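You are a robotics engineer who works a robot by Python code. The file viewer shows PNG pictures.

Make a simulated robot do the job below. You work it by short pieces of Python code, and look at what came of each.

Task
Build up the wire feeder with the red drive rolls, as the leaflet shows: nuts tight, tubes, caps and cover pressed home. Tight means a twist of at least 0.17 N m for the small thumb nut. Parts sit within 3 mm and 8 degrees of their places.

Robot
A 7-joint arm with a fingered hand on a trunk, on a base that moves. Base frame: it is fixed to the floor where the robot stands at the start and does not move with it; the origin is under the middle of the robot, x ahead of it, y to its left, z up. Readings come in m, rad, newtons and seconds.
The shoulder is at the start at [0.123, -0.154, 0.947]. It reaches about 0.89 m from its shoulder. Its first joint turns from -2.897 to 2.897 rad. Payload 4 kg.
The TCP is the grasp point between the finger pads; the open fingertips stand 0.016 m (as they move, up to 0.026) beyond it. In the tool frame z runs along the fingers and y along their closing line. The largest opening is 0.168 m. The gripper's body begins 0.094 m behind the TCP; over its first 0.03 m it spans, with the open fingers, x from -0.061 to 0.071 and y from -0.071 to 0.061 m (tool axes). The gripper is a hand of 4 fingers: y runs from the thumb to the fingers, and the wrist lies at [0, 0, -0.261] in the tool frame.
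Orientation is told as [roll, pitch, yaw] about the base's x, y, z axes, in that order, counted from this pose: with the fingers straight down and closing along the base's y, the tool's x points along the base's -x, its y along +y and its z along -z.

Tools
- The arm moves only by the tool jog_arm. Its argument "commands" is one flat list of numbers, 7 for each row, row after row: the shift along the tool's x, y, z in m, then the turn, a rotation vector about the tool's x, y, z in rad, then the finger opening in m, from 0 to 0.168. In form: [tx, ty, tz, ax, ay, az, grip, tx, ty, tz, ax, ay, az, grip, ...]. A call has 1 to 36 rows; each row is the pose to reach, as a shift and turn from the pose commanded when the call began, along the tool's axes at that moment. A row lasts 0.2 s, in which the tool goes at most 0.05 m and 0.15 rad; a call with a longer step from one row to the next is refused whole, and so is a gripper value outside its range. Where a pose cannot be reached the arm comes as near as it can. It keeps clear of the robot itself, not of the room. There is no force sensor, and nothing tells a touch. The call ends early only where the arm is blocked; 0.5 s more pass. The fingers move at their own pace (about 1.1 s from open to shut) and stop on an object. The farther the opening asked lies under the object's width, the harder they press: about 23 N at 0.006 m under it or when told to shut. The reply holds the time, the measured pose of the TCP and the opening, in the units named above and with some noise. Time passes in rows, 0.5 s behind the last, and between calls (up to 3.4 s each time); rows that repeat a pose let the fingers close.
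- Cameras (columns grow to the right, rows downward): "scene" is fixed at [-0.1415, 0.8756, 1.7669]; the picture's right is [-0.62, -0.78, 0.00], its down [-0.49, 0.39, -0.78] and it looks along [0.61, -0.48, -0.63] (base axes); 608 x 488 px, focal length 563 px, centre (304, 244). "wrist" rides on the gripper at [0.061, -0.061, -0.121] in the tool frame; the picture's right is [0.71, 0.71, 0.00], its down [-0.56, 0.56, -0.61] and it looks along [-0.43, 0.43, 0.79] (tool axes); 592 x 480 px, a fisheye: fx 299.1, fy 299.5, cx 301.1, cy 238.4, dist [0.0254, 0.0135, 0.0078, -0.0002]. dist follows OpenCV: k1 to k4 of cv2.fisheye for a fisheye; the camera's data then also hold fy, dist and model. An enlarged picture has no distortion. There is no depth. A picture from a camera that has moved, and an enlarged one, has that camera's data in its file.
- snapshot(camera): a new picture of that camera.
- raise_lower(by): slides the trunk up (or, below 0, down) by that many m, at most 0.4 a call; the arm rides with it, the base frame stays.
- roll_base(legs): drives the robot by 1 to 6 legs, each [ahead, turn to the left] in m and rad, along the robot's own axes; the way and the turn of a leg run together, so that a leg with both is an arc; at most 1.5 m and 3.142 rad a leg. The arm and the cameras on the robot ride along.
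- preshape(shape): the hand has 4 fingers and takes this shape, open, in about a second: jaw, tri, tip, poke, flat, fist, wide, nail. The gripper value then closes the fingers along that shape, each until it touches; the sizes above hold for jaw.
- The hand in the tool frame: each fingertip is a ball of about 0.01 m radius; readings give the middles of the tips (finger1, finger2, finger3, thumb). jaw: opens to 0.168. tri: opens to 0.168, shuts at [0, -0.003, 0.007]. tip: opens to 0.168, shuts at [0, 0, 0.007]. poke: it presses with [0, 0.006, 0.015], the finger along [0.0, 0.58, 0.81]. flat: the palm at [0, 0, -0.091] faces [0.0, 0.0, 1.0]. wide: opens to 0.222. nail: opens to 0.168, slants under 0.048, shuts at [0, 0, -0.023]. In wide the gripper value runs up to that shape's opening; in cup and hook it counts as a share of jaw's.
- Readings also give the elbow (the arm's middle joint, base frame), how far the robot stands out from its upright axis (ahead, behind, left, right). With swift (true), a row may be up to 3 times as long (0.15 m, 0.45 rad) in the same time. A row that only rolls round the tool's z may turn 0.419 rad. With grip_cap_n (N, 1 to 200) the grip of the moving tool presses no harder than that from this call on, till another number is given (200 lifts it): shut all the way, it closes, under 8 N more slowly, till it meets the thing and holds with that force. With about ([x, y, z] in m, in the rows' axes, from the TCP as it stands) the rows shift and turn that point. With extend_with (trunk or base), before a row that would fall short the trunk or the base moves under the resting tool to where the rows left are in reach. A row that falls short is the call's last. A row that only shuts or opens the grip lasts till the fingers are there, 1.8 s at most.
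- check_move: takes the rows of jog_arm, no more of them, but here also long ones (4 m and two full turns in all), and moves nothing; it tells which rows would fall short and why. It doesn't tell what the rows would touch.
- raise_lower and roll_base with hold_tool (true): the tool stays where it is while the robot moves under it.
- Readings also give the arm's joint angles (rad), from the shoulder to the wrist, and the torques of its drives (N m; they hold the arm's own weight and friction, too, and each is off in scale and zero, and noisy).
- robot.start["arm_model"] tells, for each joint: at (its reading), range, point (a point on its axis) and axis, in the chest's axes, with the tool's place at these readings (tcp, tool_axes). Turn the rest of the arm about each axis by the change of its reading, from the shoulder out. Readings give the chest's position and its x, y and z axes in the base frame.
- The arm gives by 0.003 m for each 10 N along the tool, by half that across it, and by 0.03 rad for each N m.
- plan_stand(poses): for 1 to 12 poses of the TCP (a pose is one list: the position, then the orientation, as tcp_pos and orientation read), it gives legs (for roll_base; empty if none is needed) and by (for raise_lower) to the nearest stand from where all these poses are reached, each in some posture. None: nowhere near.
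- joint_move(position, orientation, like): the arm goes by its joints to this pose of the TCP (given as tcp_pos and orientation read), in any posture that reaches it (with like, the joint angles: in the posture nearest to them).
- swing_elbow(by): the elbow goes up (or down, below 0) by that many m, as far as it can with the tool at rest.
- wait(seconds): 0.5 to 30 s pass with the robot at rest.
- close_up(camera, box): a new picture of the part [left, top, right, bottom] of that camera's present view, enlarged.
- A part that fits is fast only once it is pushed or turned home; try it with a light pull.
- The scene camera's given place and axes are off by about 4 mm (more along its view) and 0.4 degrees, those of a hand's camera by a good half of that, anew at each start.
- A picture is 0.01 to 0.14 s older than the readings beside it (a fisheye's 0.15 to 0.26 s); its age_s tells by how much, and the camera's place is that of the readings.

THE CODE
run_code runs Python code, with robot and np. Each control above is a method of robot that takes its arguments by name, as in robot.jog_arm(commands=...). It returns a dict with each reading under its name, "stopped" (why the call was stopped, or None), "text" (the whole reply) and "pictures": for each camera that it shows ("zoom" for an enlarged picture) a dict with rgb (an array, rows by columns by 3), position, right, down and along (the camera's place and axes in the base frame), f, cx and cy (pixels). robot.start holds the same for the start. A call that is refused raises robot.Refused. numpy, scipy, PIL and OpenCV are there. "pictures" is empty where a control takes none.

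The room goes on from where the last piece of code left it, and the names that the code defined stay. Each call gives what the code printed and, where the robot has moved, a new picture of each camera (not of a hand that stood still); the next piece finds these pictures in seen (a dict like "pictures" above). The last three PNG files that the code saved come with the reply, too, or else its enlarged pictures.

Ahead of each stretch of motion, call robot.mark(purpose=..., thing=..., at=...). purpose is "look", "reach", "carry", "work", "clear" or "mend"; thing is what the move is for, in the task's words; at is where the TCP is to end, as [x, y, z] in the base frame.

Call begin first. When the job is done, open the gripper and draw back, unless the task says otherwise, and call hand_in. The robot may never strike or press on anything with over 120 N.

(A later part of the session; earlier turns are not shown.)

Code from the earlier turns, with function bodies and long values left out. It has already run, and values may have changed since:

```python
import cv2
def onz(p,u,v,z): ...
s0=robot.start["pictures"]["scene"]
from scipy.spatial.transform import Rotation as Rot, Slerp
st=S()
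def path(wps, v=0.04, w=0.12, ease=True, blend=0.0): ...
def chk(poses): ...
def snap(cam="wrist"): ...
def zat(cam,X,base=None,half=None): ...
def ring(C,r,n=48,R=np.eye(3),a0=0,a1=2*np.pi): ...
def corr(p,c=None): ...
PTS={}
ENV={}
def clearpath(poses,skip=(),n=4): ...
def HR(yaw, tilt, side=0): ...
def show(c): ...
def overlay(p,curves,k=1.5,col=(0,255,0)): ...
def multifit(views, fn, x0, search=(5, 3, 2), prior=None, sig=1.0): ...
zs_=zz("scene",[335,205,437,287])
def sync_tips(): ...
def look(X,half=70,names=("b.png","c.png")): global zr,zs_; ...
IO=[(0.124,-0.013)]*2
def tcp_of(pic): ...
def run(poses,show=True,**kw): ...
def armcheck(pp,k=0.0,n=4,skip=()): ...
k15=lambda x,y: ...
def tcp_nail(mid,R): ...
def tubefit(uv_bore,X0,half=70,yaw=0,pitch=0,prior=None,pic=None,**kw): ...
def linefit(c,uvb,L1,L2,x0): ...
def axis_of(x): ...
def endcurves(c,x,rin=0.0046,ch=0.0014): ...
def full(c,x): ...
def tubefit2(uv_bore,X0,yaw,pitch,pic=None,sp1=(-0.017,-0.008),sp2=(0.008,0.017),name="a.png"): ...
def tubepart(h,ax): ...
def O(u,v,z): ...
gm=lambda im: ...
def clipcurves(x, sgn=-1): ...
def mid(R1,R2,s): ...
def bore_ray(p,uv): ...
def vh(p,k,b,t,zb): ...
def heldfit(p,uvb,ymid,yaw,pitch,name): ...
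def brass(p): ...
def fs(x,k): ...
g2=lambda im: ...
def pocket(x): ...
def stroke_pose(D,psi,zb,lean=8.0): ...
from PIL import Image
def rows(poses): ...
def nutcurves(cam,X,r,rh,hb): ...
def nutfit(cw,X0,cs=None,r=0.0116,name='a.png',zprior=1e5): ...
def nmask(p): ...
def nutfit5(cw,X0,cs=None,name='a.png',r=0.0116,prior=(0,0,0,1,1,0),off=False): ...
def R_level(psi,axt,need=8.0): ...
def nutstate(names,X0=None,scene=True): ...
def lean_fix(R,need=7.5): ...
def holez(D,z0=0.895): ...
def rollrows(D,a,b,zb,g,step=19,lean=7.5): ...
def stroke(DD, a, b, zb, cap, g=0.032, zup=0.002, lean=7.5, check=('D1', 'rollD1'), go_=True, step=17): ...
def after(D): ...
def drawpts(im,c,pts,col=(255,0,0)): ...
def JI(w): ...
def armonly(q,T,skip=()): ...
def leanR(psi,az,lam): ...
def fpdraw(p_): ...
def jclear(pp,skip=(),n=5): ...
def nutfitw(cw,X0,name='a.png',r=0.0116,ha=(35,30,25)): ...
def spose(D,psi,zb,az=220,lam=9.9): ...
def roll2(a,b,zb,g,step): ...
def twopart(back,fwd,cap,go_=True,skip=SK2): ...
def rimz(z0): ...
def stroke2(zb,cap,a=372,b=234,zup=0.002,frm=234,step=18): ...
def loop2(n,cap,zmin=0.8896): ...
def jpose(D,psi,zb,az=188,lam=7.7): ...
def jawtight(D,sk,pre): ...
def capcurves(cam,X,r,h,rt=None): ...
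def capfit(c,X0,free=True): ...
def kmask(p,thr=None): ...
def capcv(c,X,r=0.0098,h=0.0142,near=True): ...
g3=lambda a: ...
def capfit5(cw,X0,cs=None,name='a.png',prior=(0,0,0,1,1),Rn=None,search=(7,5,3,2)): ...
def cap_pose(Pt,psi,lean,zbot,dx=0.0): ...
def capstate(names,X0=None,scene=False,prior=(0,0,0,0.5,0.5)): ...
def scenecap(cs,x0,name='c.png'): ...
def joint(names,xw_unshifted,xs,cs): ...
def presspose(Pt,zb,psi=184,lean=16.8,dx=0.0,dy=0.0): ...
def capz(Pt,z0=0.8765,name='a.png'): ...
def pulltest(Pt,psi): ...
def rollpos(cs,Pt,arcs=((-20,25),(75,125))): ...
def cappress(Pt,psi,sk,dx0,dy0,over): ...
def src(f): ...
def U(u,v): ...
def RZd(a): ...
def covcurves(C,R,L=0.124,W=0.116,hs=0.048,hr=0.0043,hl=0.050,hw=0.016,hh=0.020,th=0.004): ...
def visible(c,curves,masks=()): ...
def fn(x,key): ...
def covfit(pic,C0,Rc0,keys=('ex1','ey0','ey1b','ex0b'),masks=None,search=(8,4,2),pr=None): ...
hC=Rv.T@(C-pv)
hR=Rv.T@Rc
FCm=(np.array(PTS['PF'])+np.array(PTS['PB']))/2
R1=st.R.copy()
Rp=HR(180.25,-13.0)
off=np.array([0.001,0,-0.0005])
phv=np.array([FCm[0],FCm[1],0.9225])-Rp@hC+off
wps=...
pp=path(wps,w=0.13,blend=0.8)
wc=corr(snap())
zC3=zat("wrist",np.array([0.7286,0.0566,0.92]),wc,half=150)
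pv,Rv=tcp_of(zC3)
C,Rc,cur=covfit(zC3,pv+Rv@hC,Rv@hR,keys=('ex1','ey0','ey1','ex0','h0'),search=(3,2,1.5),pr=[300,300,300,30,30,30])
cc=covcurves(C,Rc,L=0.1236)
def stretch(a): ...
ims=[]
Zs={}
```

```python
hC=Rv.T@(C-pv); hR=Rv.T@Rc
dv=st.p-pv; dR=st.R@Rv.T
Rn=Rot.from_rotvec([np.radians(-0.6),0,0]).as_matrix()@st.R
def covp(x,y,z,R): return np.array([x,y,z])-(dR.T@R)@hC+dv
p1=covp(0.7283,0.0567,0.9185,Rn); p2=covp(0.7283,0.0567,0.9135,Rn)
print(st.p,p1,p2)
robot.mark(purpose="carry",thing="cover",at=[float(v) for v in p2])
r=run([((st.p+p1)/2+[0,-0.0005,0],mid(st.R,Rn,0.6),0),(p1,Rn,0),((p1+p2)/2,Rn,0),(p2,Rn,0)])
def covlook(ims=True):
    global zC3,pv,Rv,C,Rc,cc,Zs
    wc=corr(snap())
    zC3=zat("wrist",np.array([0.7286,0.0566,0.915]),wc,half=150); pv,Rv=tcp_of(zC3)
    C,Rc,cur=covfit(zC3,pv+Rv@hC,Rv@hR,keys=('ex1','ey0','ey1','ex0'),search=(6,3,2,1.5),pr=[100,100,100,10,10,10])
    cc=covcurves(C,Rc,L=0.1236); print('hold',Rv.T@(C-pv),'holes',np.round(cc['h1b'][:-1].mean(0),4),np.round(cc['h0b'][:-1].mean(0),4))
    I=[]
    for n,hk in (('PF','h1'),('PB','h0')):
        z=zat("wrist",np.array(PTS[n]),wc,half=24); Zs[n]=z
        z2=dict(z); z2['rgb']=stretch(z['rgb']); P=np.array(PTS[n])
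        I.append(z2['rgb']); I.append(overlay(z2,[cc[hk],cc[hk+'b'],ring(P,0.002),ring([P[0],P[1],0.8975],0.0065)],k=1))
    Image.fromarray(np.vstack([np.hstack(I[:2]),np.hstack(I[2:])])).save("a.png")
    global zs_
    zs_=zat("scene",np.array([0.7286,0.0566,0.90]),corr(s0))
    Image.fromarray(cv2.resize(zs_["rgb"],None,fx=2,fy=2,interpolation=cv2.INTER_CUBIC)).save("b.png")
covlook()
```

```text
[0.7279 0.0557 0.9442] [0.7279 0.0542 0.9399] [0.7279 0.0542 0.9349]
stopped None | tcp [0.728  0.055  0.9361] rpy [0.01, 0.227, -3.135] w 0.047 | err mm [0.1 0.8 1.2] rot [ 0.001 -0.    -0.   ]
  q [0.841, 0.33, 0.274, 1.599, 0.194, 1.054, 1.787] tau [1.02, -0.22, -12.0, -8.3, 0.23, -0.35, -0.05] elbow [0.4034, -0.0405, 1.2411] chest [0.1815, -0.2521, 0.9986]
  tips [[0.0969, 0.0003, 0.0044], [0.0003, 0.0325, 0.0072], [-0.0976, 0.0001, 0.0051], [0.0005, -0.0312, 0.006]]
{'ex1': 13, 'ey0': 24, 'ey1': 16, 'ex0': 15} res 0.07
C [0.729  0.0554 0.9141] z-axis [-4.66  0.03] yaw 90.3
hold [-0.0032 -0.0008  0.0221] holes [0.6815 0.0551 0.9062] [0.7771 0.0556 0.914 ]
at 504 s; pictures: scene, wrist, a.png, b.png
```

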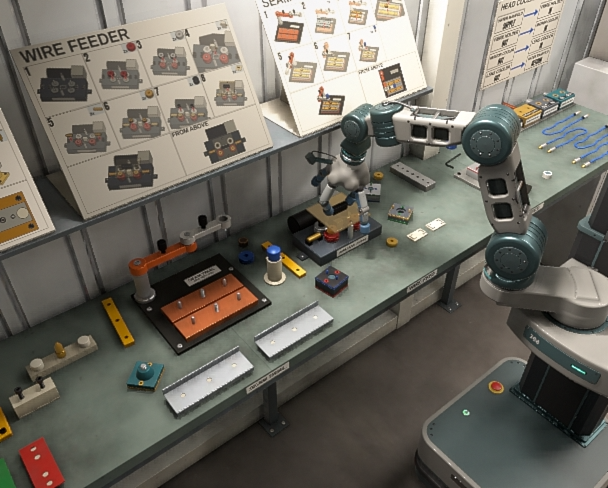

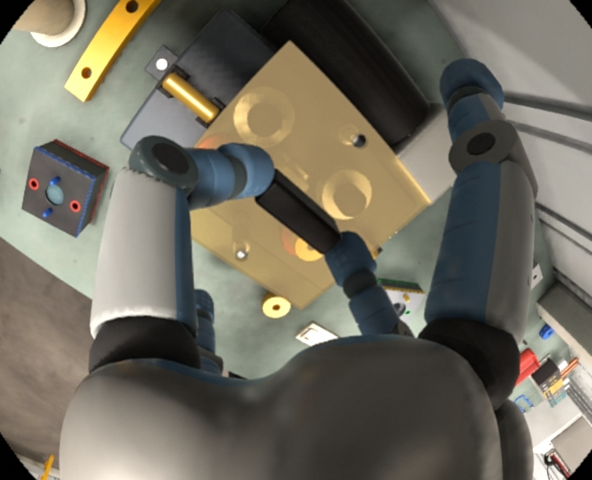

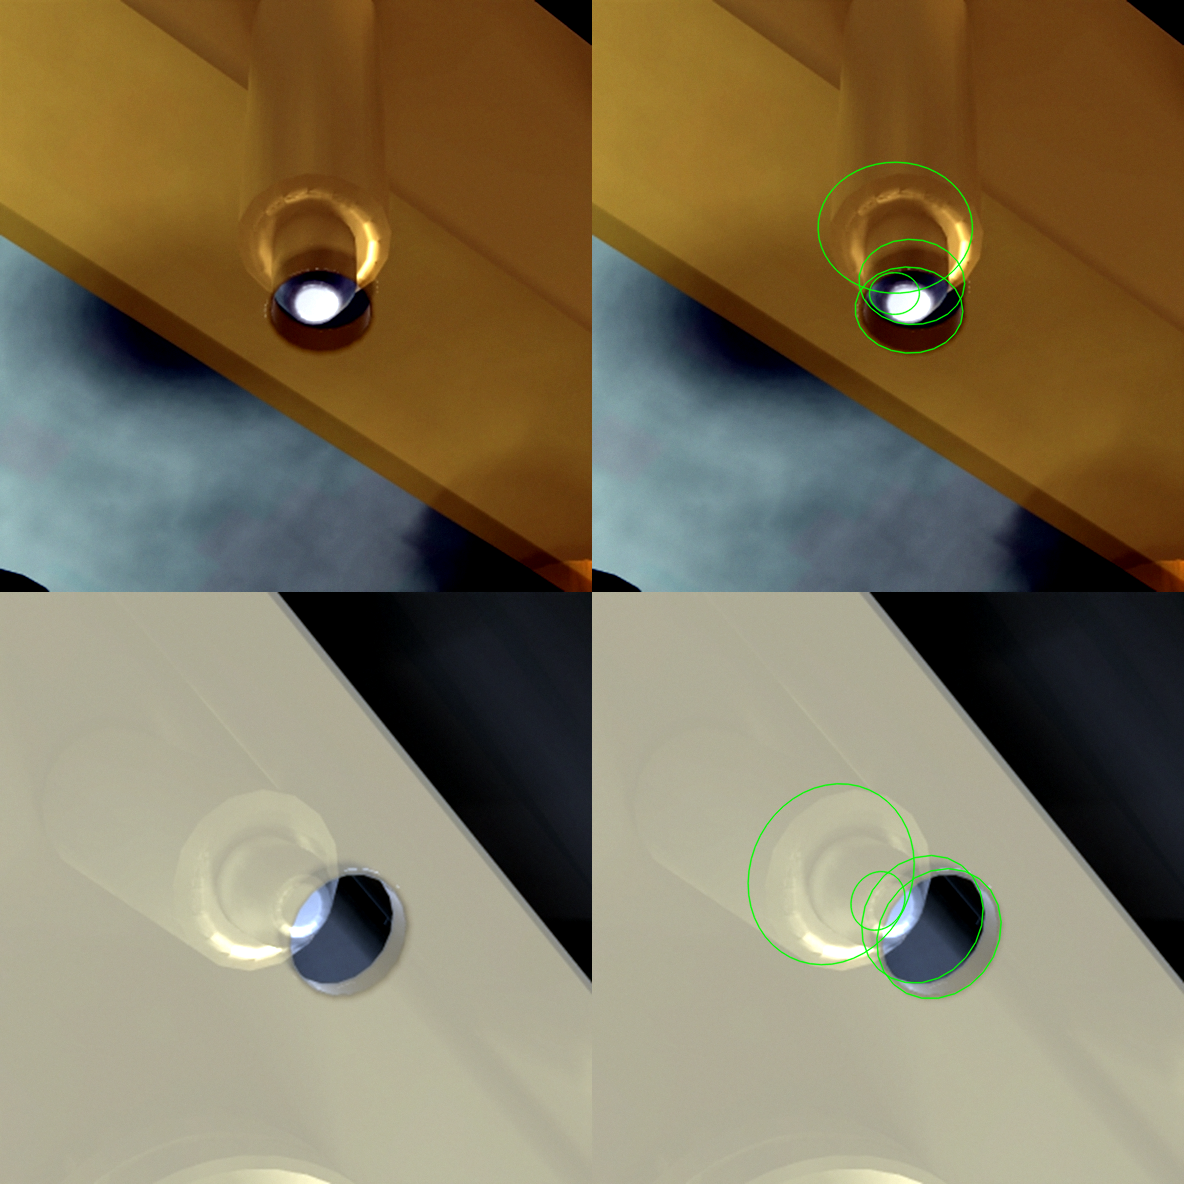

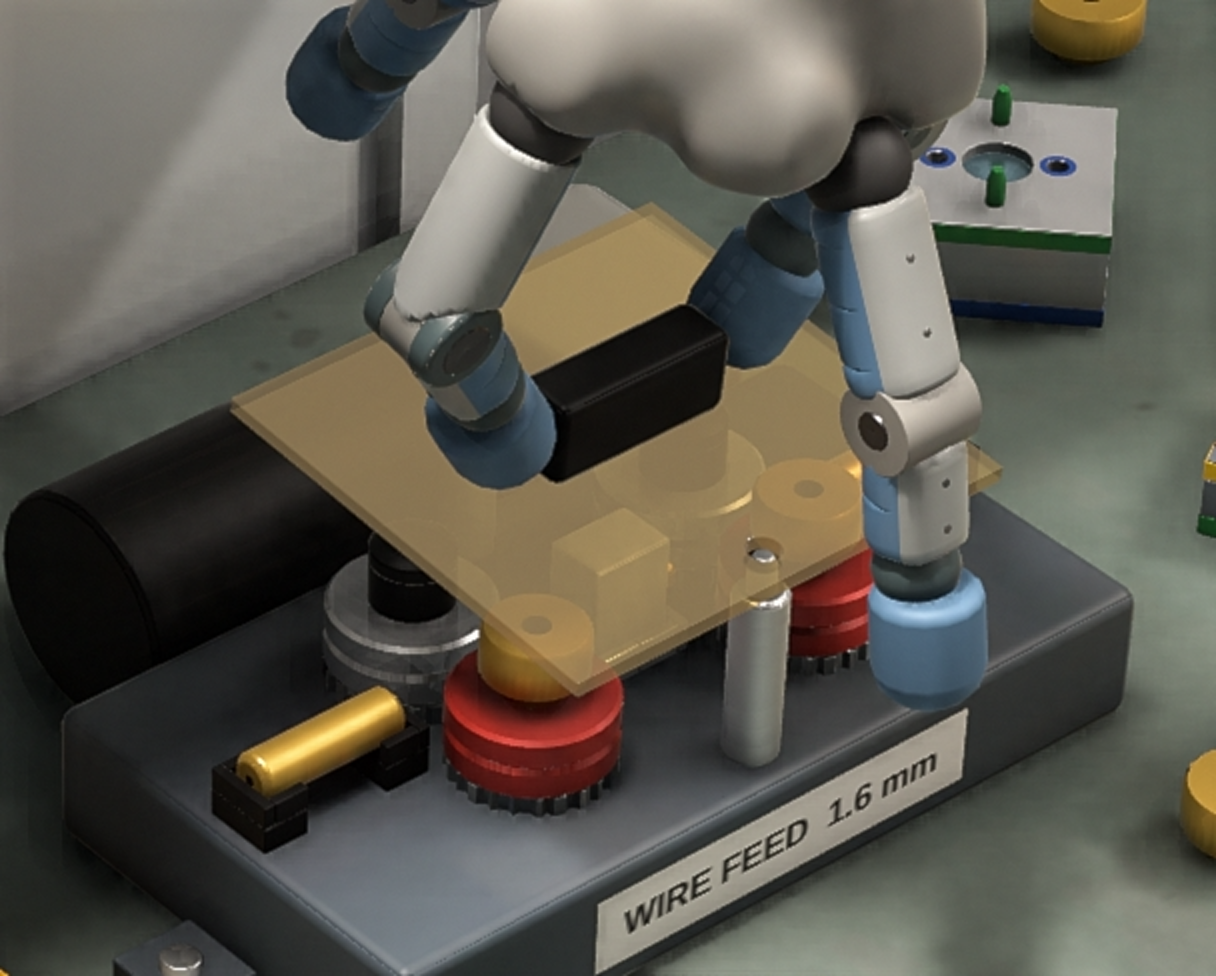

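```python
a=onz(corr(Zs['PF']),317,303,0.9081); b=onz(corr(Zs['PB']),303,321,0.9083); print(a,b)
d=((a+b)/2-(cc['h1b'][:-1].mean(0)+cc['h0b'][:-1].mean(0))/2); print('pins minus holes',d*1e3)
d=np.array([np.clip(d[0],-0.001,0.001),np.clip(d[1],-0.001,0.001),0])
p0=st.p.copy(); Rn=st.R.copy()
pp=[(p0+d*0.7+[0,0,-0.003],Rn,0),(p0+d+[0,0,-0.0062],Rn,0),(p0+d+[0.0003,0,-0.0092],Rn,0),(p0+d+[0.0009,0,-0.012],Rn,0),(p0+d+[0.0013,0,-0.0145],Rn,0)]
robot.mark(purpose="carry",thing="cover",at=[float(v) for v in pp[-1][0]])
r=run(pp)
covlook()
```

```text
[0.6807 0.0547 0.9081] [0.7768 0.0552 0.9083]
pins minus holes [-0.5528 -0.4082 -1.8718]
stopped None | tcp [0.7283 0.0559 0.9255] rpy [0.006, 0.234, -3.133] w 0.0473 | err mm [-0.4  2.1  5.1] rot [ 0.005 -0.007  0.003]
  q [0.84, 0.34, 0.279, 1.632, 0.175, 1.011, 1.801] tau [1.35, 0.43, -8.36, -4.55, 0.35, 0.45, -0.01] elbow [0.4059, -0.0406, 1.239] chest [0.1812, -0.2522, 0.9986]
  tips [[0.0969, 0.0003, 0.0044], [-0.0003, 0.031, 0.0055], [-0.0976, 0.0001, 0.0051], [-0.0007, -0.0329, 0.0065]]
{'ex1': 12, 'ey0': 23, 'ey1': 16, 'ex0': 15} res 0.09
C [0.7287 0.0555 0.9013] z-axis [-2.27 -0.03] yaw 90.44
hold [-0.0046 -0.0014  0.0224] holes [0.6809 0.0551 0.8954] [0.7768 0.0558 0.8992]
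at 505 s; pictures: scene, wrist, a.png, b.png
```

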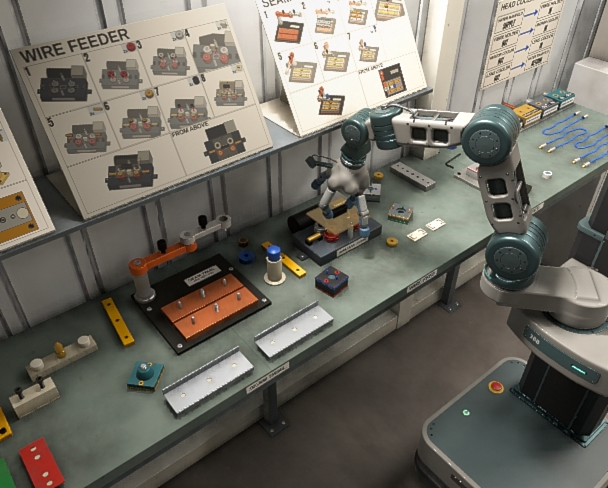

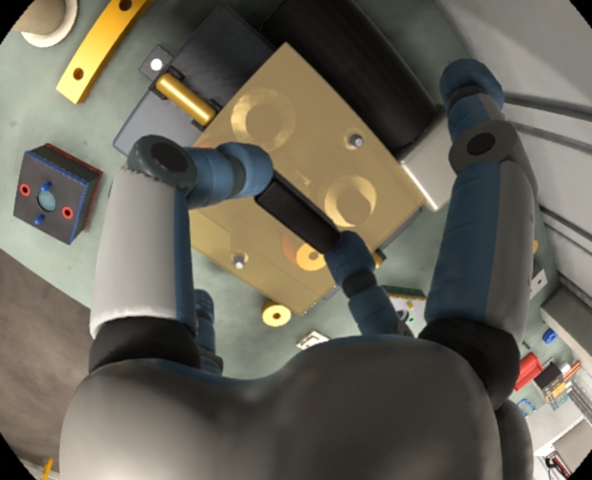

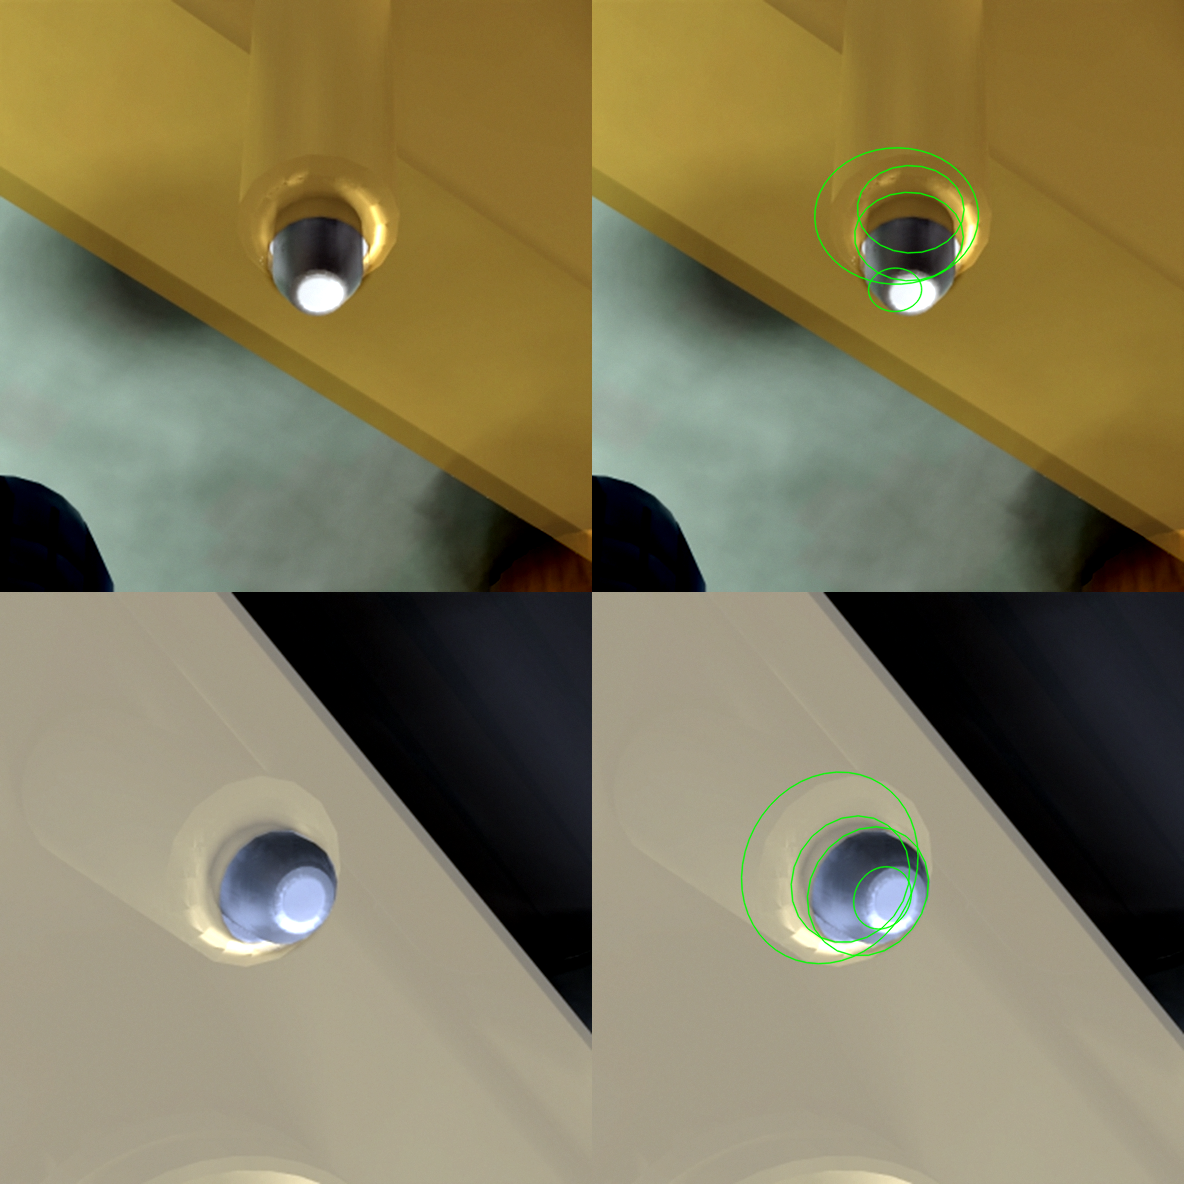

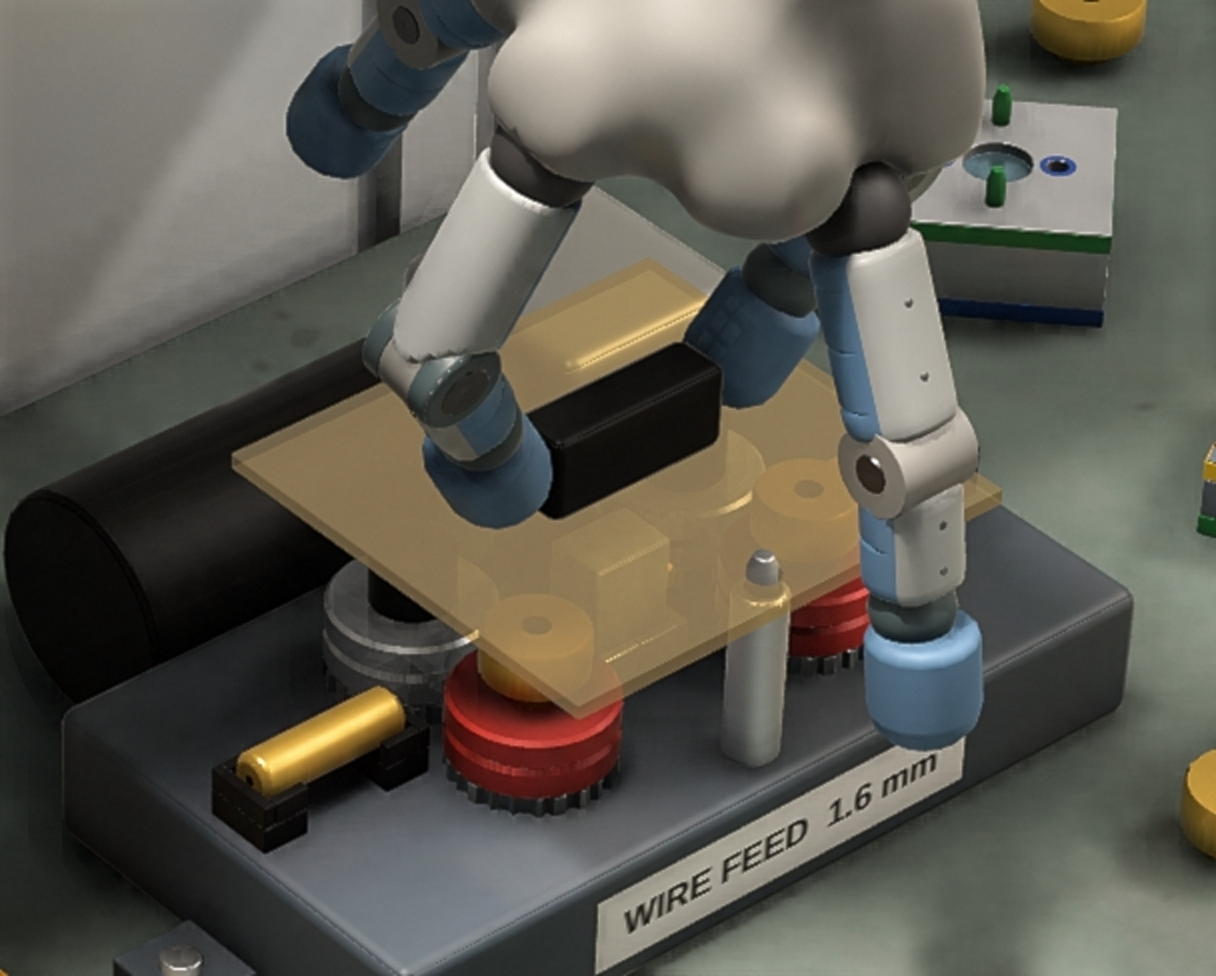

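```python
p0=st.p.copy(); tau0=np.array([1.02,-0.22,-12.0,-8.3,0.23,-0.35,-0.05])
pp=[(p0+np.array([0.10*s,-0.03*s,-s]),Rn,0) for s in (0.003,0.007,0.011,0.014,0.016,0.016)]
robot.mark(purpose="work",thing="cover",at=[float(v) for v in pp[-1][0]])
r=run(pp,grip_cap_n=18)
print(np.array(r['joint torques'])-tau0)
covlook()
```

```text
stopped None | tcp [0.7284 0.0546 0.9212] rpy [-0.003, 0.245, -3.137] w 0.0511 | err mm [-1.9  1.3 16.8] rot [ 0.013 -0.018  0.001]
  q [0.876, 0.29, 0.274, 1.658, 0.168, 0.979, 1.822] tau [1.92, 0.87, 3.05, 3.69, 0.28, 1.1, -0.01] elbow [0.4058, -0.0438, 1.2412] chest [0.1808, -0.2533, 0.9984]
  tips [[0.0974, -0.0001, 0.0031], [-0.0008, 0.0306, 0.0055], [-0.098, -0.0002, 0.0038], [0.0003, -0.0318, 0.0052]]
[ 0.9   1.09 15.05 11.99  0.05  1.45  0.04]
{'ex1': 12, 'ey0': 23, 'ey1': 16, 'ex0': 15} res 0.44
C [0.7304 0.0581 0.8918] z-axis [-2.4  12.07] yaw 89.81
hold [-0.0046 -0.0034  0.0289] holes [0.6826 0.057  0.8859] [0.7785 0.0576 0.8899]
at 506 s; pictures: scene, wrist, a.png, b.png
```

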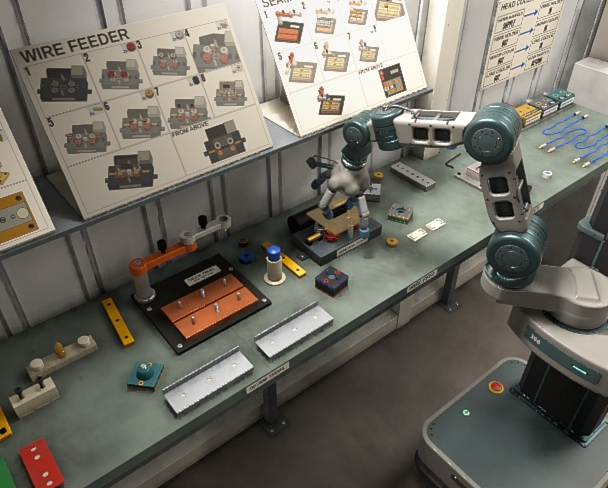

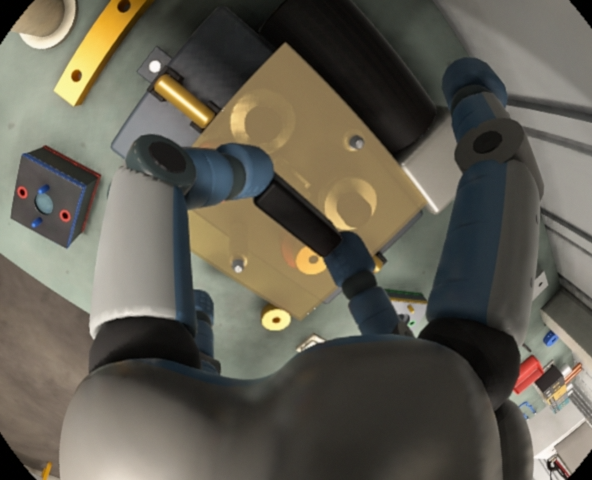

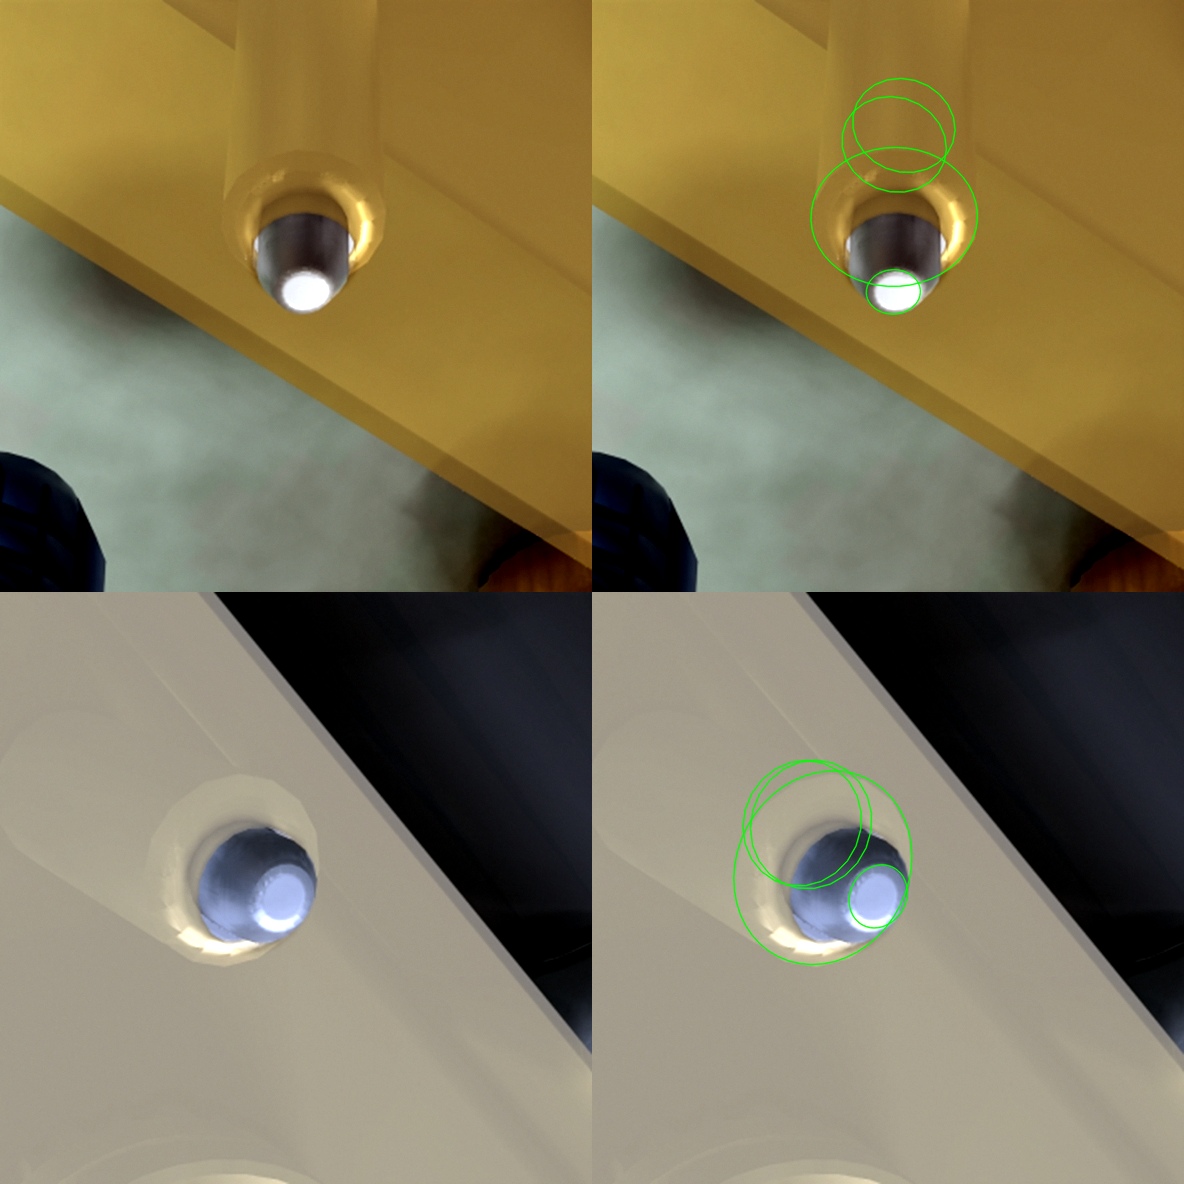

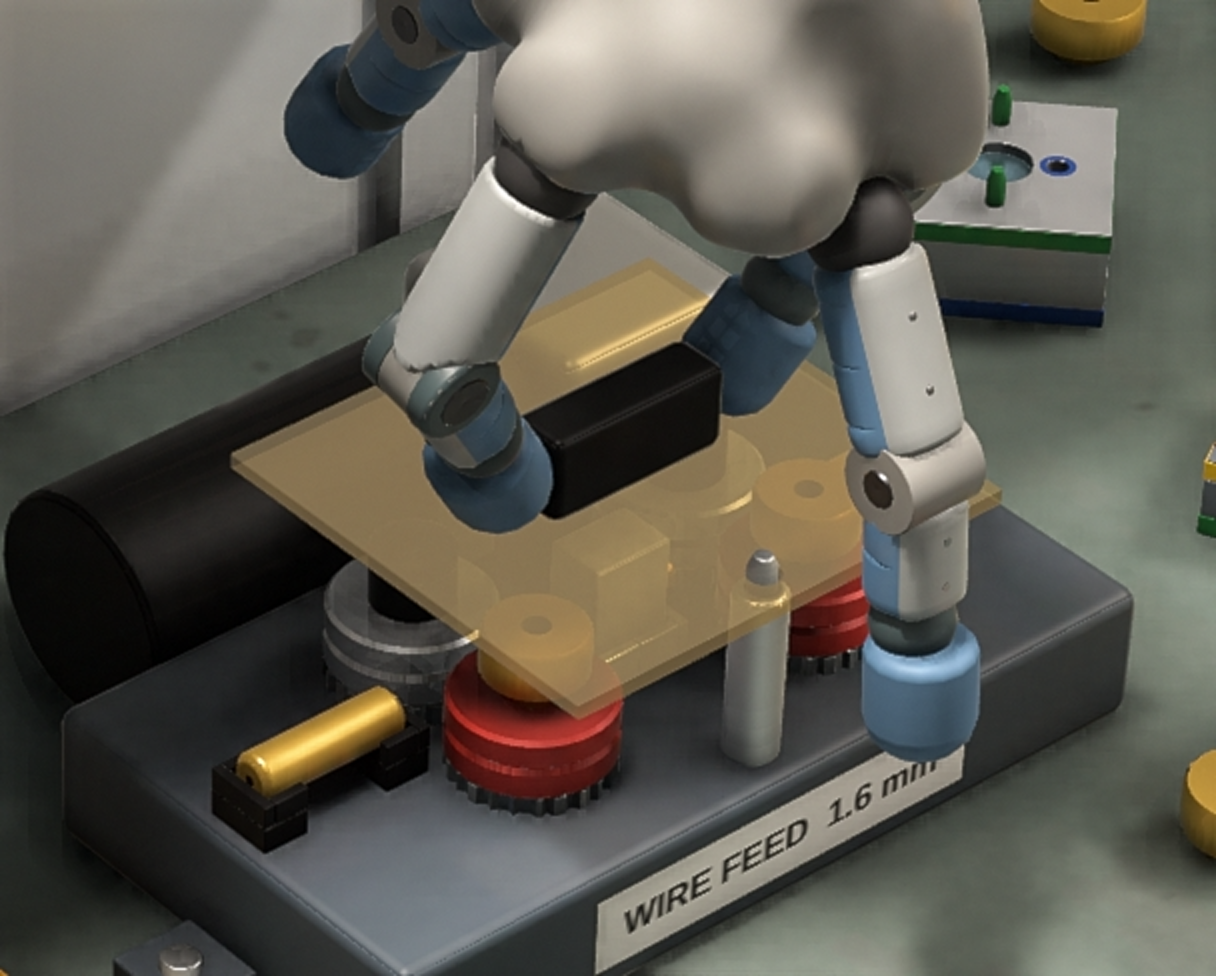

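```python
def covscene(z,C0=(0.7286,0.0566,0.9015),masks=(),keys=('ex1b','ey1b','ey0','ex0')):
    cs=corr(z); Rc0=RZd(90.3); c0=covcurves(C0,Rc0,L=0.1236)
    vis=dict(zip(keys,visible(cs,[c0[k] for k in keys],masks)))
    def fn(x,key):
        c=covcurves(np.array(C0)+[0,0,x[0]],Rot.from_rotvec([x[1],x[2],0]).as_matrix()@Rc0,L=0.1236); return [c[k][vis[k]] for k in key if vis[k].sum()>2]
    x,res=multifit([(cs,keys,1)],fn,np.zeros(3),search=(3,2,1.5)); print('scene: top z',round(C0[2]+x[0],4),'tilt deg',np.round(np.degrees(x[1:]),2),'res',round(res,2)); return fn(x,keys)
cur=covscene(zs_,masks=[(175,100,260,235),(338,130,500,300)])
Image.fromarray(overlay(zs_,cur,k=2)).save("b.png")
C,Rc,cur=covfit(zC3,np.array([0.7286,0.0566,0.9015]),RZd(90.3),keys=('ex1','ey0','ey1','ex0'),search=(4,2,1.5),pr=[100,100,100,10,10,10])
Image.fromarray(overlay(zC3,cur,k=2)).save("a.png")
zPress=zs_
```

```text
scene: top z 0.9031 tilt deg [0.42 0.01] res 0.27
{'ex1': 12, 'ey0': 23, 'ey1': 15, 'ex0': 15} res 0.06
C [0.7282 0.0562 0.9023] z-axis [-0.12 -0.12] yaw 90.37
at 506 s; pictures: b.png, a.png
```

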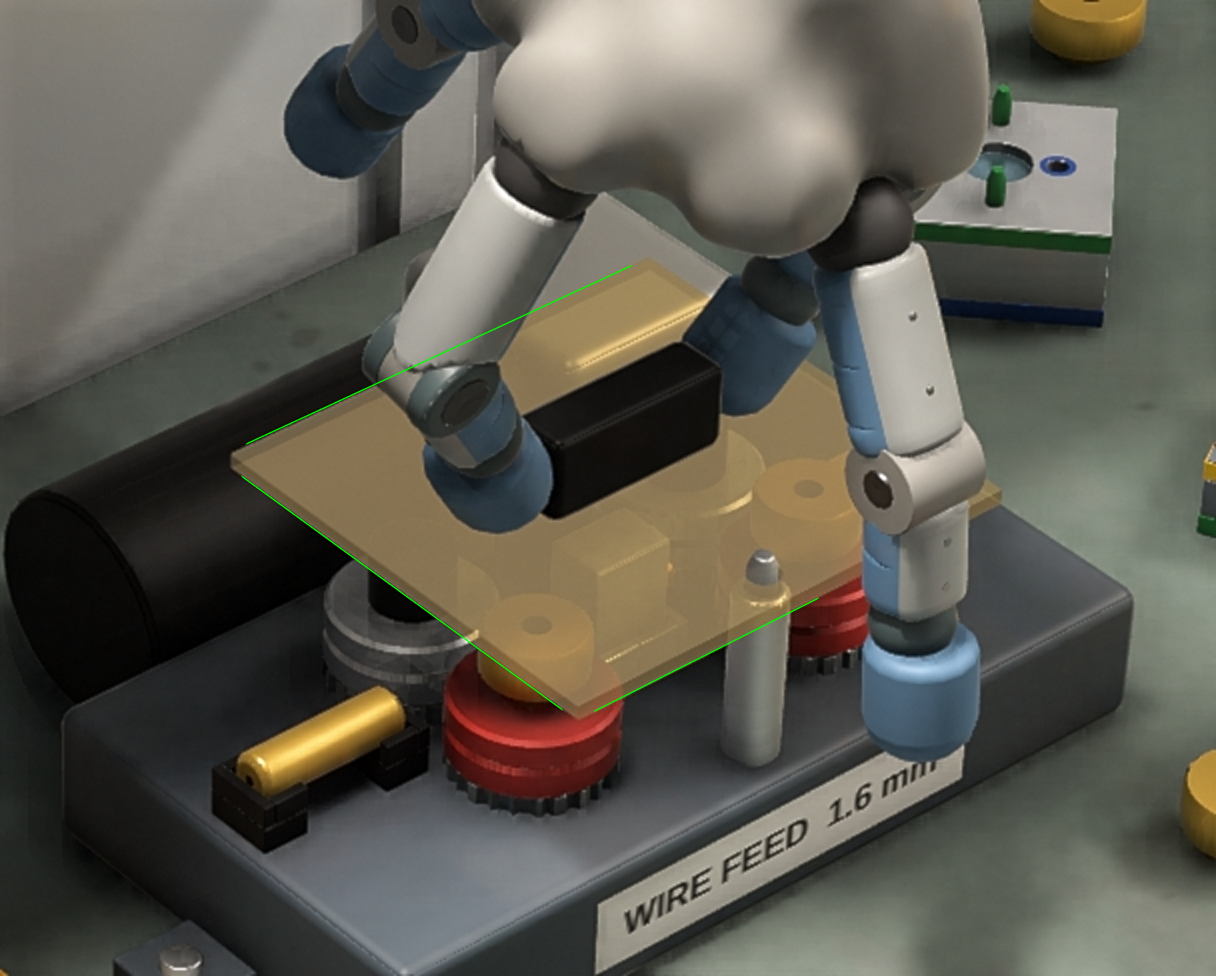

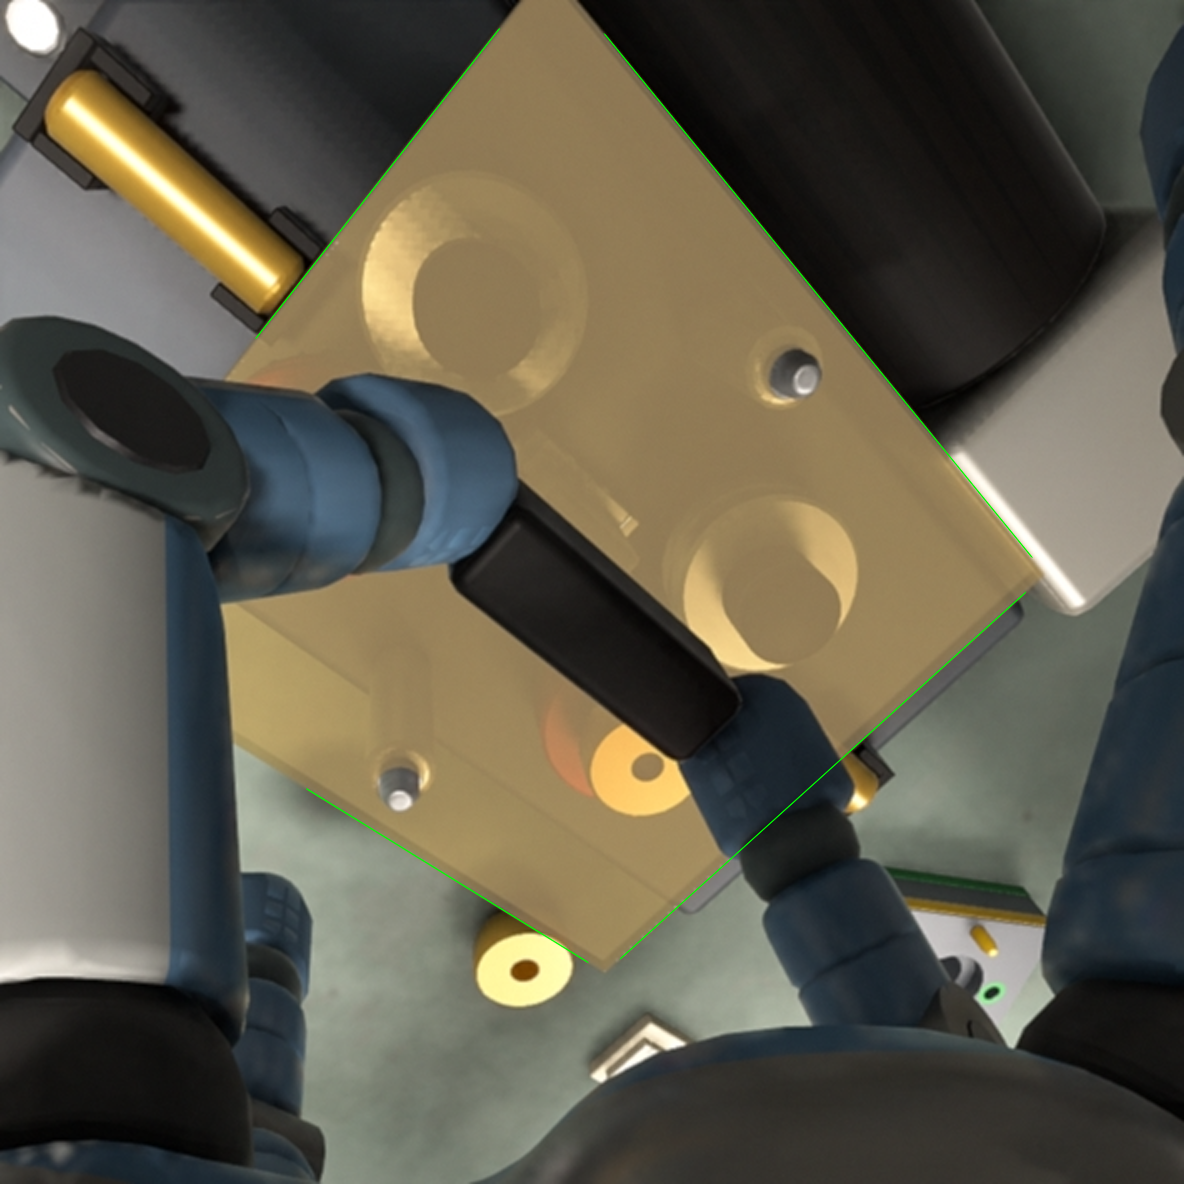

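```python
pu=np.array([0.7290,0.0538,0.9210])
robot.mark(purpose="work",thing="cover",at=[float(v) for v in pu+[0,0,0.005]])
r=run([((st.p+pu)/2,Rn,0),(pu,Rn,0)],show=True)
t1=np.array(r['joint torques'])
r=run([(pu+[0,0,0.001],Rn,0),(pu+[0,0,0.003],Rn,0),(pu+[0,0,0.005],Rn,0)],grip_cap_n=3)
print(np.array(r['joint torques'])-tau0)
zs_=zat("scene",np.array([0.7286,0.0566,0.90]),corr(s0))
cur=covscene(zs_,masks=[(175,100,260,235),(338,130,500,300)])
Image.fromarray(np.hstack([zPress['rgb'],zs_['rgb']])).save("b.png")
```

```text
stopped None | tcp [0.7278 0.0553 0.9247] rpy [0.004, 0.229, -3.133] w 0.0498 | err mm [-1.2  1.5  3.7] rot [ 0.007 -0.002  0.003]
  q [0.876, 0.288, 0.272, 1.641, 0.176, 1.009, 1.813] tau [1.83, 0.37, -9.61, -5.87, 0.68, 0.53, -0.05] elbow [0.4058, -0.0438, 1.2412] chest [0.1829, -0.2524, 0.9985]
  tips [[0.0974, -0.0001, 0.0031], [-0.0008, 0.0306, 0.0055], [-0.098, -0.0002, 0.0038], [0.0003, -0.0318, 0.0052]]
stopped None | tcp [0.7272 0.0558 0.9262] rpy [0.006, 0.227, -3.136] w 0.046 | err mm [-1.8  2.   0.2] rot [ 0.005 -0.    -0.   ]
  q [0.876, 0.286, 0.272, 1.634, 0.183, 1.021, 1.808] tau [1.1, 0.28, -13.29, -8.02, 0.58, -0.07, -0.02] elbow [0.4058, -0.0438, 1.2412] chest [0.1831, -0.2523, 0.999]
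  tips [[0.1016, 0.0001, 0.0029], [0.0004, 0.0307, 0.0069], [-0.1005, 0.0006, 0.0032], [-0.0007, -0.0336, 0.0073]]
[ 0.08  0.5  -1.29  0.28  0.35  0.28  0.03]
scene: top z 0.9033 tilt deg [0.13 0.1 ] res 0.08
at 508 s; pictures: scene, wrist, b.png
```

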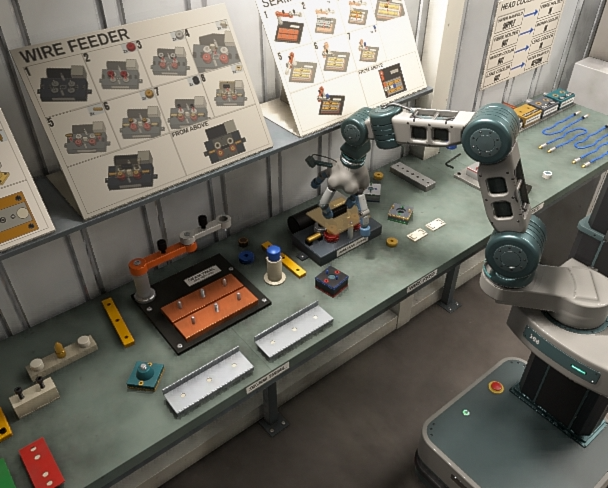

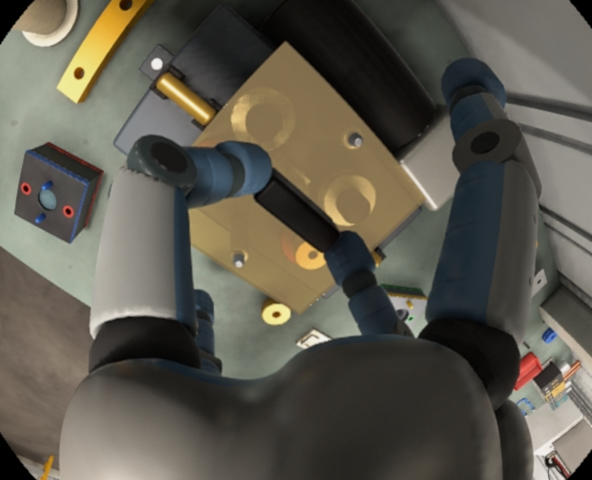

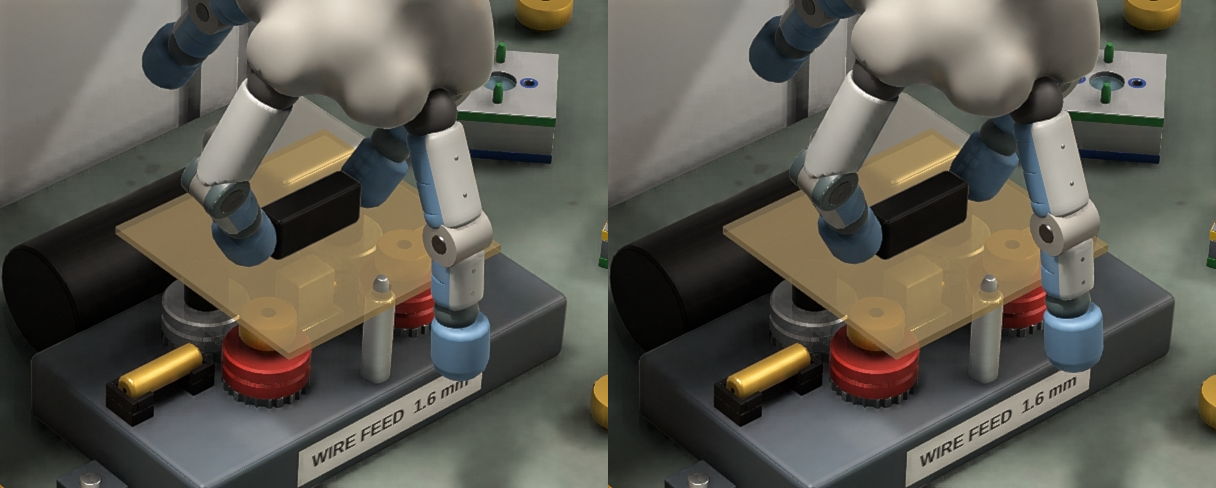

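```python
r=run([(pu+[0,0,0.008],Rn,0)],grip_cap_n=3)
print(np.array(r['joint torques'])-tau0)
zs_=zat("scene",np.array([0.7286,0.0566,0.90]),corr(s0))
cur=covscene(zs_,masks=[(175,100,260,235),(338,130,500,300)])
Image.fromarray(np.hstack([zPress['rgb'],zs_['rgb']])).save("b.png")
```

```text
stopped None | tcp [0.7277 0.0558 0.9291] rpy [0.008, 0.227, -3.136] w 0.046 | err mm [-1.3  2.   0.1] rot [ 0.003 -0.    -0.001]
  q [0.876, 0.284, 0.274, 1.623, 0.19, 1.031, 1.805] tau [0.48, -0.11, -13.9, -9.76, 0.37, -0.75, -0.05] elbow [0.407, -0.0434, 1.2398] chest [0.1832, -0.2524, 0.999]
  tips [[0.1094, 0.0, -0.0015], [0.0004, 0.0307, 0.0069], [-0.1098, -0.0005, -0.0022], [-0.0007, -0.0336, 0.0073]]
[-0.54  0.11 -1.9  -1.46  0.14 -0.4   0.  ]
scene: top z 0.9033 tilt deg [0.13 0.11] res 0.08
at 509 s; pictures: scene, wrist, b.png
```

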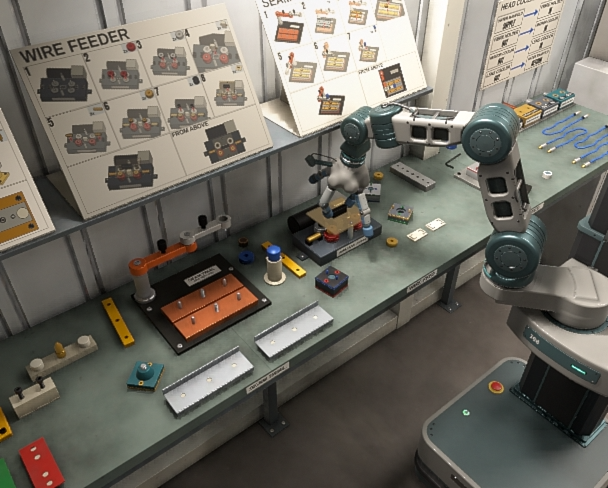

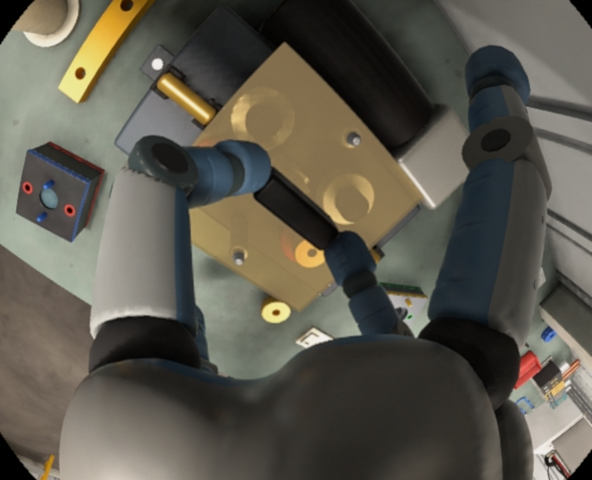

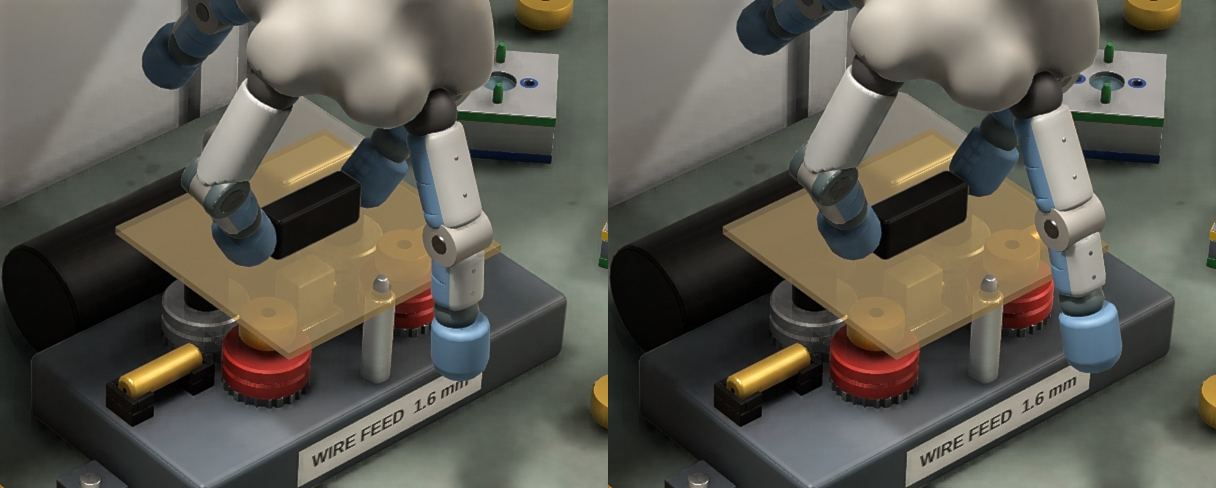

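```python
ENV['cover']=('box',np.array([0.7286,0.0566,0.9008]),np.array([0.058,0.062,0.002]),0.0)
ENV['coverh']=('box',np.array([0.7286,0.0566,0.9128]),np.array([0.008,0.0245,0.010]),0.0)
st.part=None; st.held=0; st.idle=IO; st.tip=None
p0=st.p.copy()
first=[(p0,Rn,0.066)]
g0=st.g; st.g=0.066
pp=path([(p0+[-0.018,0,0.018],Rn,0.08,0.02),(np.array([0.65,0.03,0.99]),Rn,0.10,0.04),(np.array([0.56,-0.06,1.02]),HR(165,-8),0.11,0.045)],blend=0.7)
print(len(pp),show(clearpath(pp,n=6))); st.g=g0
qs=armcheck(first+pp); ok=chk(first+pp)
cl=clearpath(first+pp,skip=('coverh',),n=1)[0][0]
if ok and cl>2:
    robot.mark(purpose="clear",thing="cover",at=[float(v) for v in pp[-1][0]])
    r=run(first+pp,grip_cap_n=200)
    zs_=zat("scene",np.array([0.7286,0.0566,0.875]),corr(s0))
    Image.fromarray(cv2.resize(zs_["rgb"],None,fx=2,fy=2,interpolation=cv2.INTER_CUBIC)).save("b.png")
```

```text
8 shelf/j7 7.2 coverh/thumb 8.0 cover/thumb 10.6 leaf0/wrist 11.8 nut1/thumb 22.6 nut2/f2 23.9
end q [ 0.84  0.45 -0.38  2.    0.4   1.39  1.71] j5 at [ 0.4507 -0.0412  1.2816] coverh/thumb 5.5 shelf/j7 5.8 cover/thumb 8.6 leaf0/wrist 9.7
9 rows: every row is in reach
fingertips at the last pose, as now bent (base frame): [[0.664, -0.088, 1.038], [0.552, -0.09, 1.014], [0.454, -0.032, 1.008], [0.569, -0.028, 1.014]]
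stopped None | tcp [ 0.5597 -0.059   1.0223] rpy [-0.008, 0.136, 2.882] w 0.1094 | err mm [-0.3  1.   2.3] rot [0.009 0.001 0.003]
  q [0.841, 0.475, -0.372, 1.979, 0.37, 1.4, 1.719] tau [-0.12, 0.09, -3.44, -7.75, 0.07, -0.16, -0.04] elbow [0.2435, -0.0958, 1.2551] chest [0.183, -0.2527, 0.999]
  tips [[0.1237, 0.0, -0.0117], [-0.0001, 0.0633, 0.0071], [-0.1241, -0.0004, -0.0129], [-0.0003, -0.0645, 0.0073]]
at 512 s; pictures: scene, wrist, b.png
```

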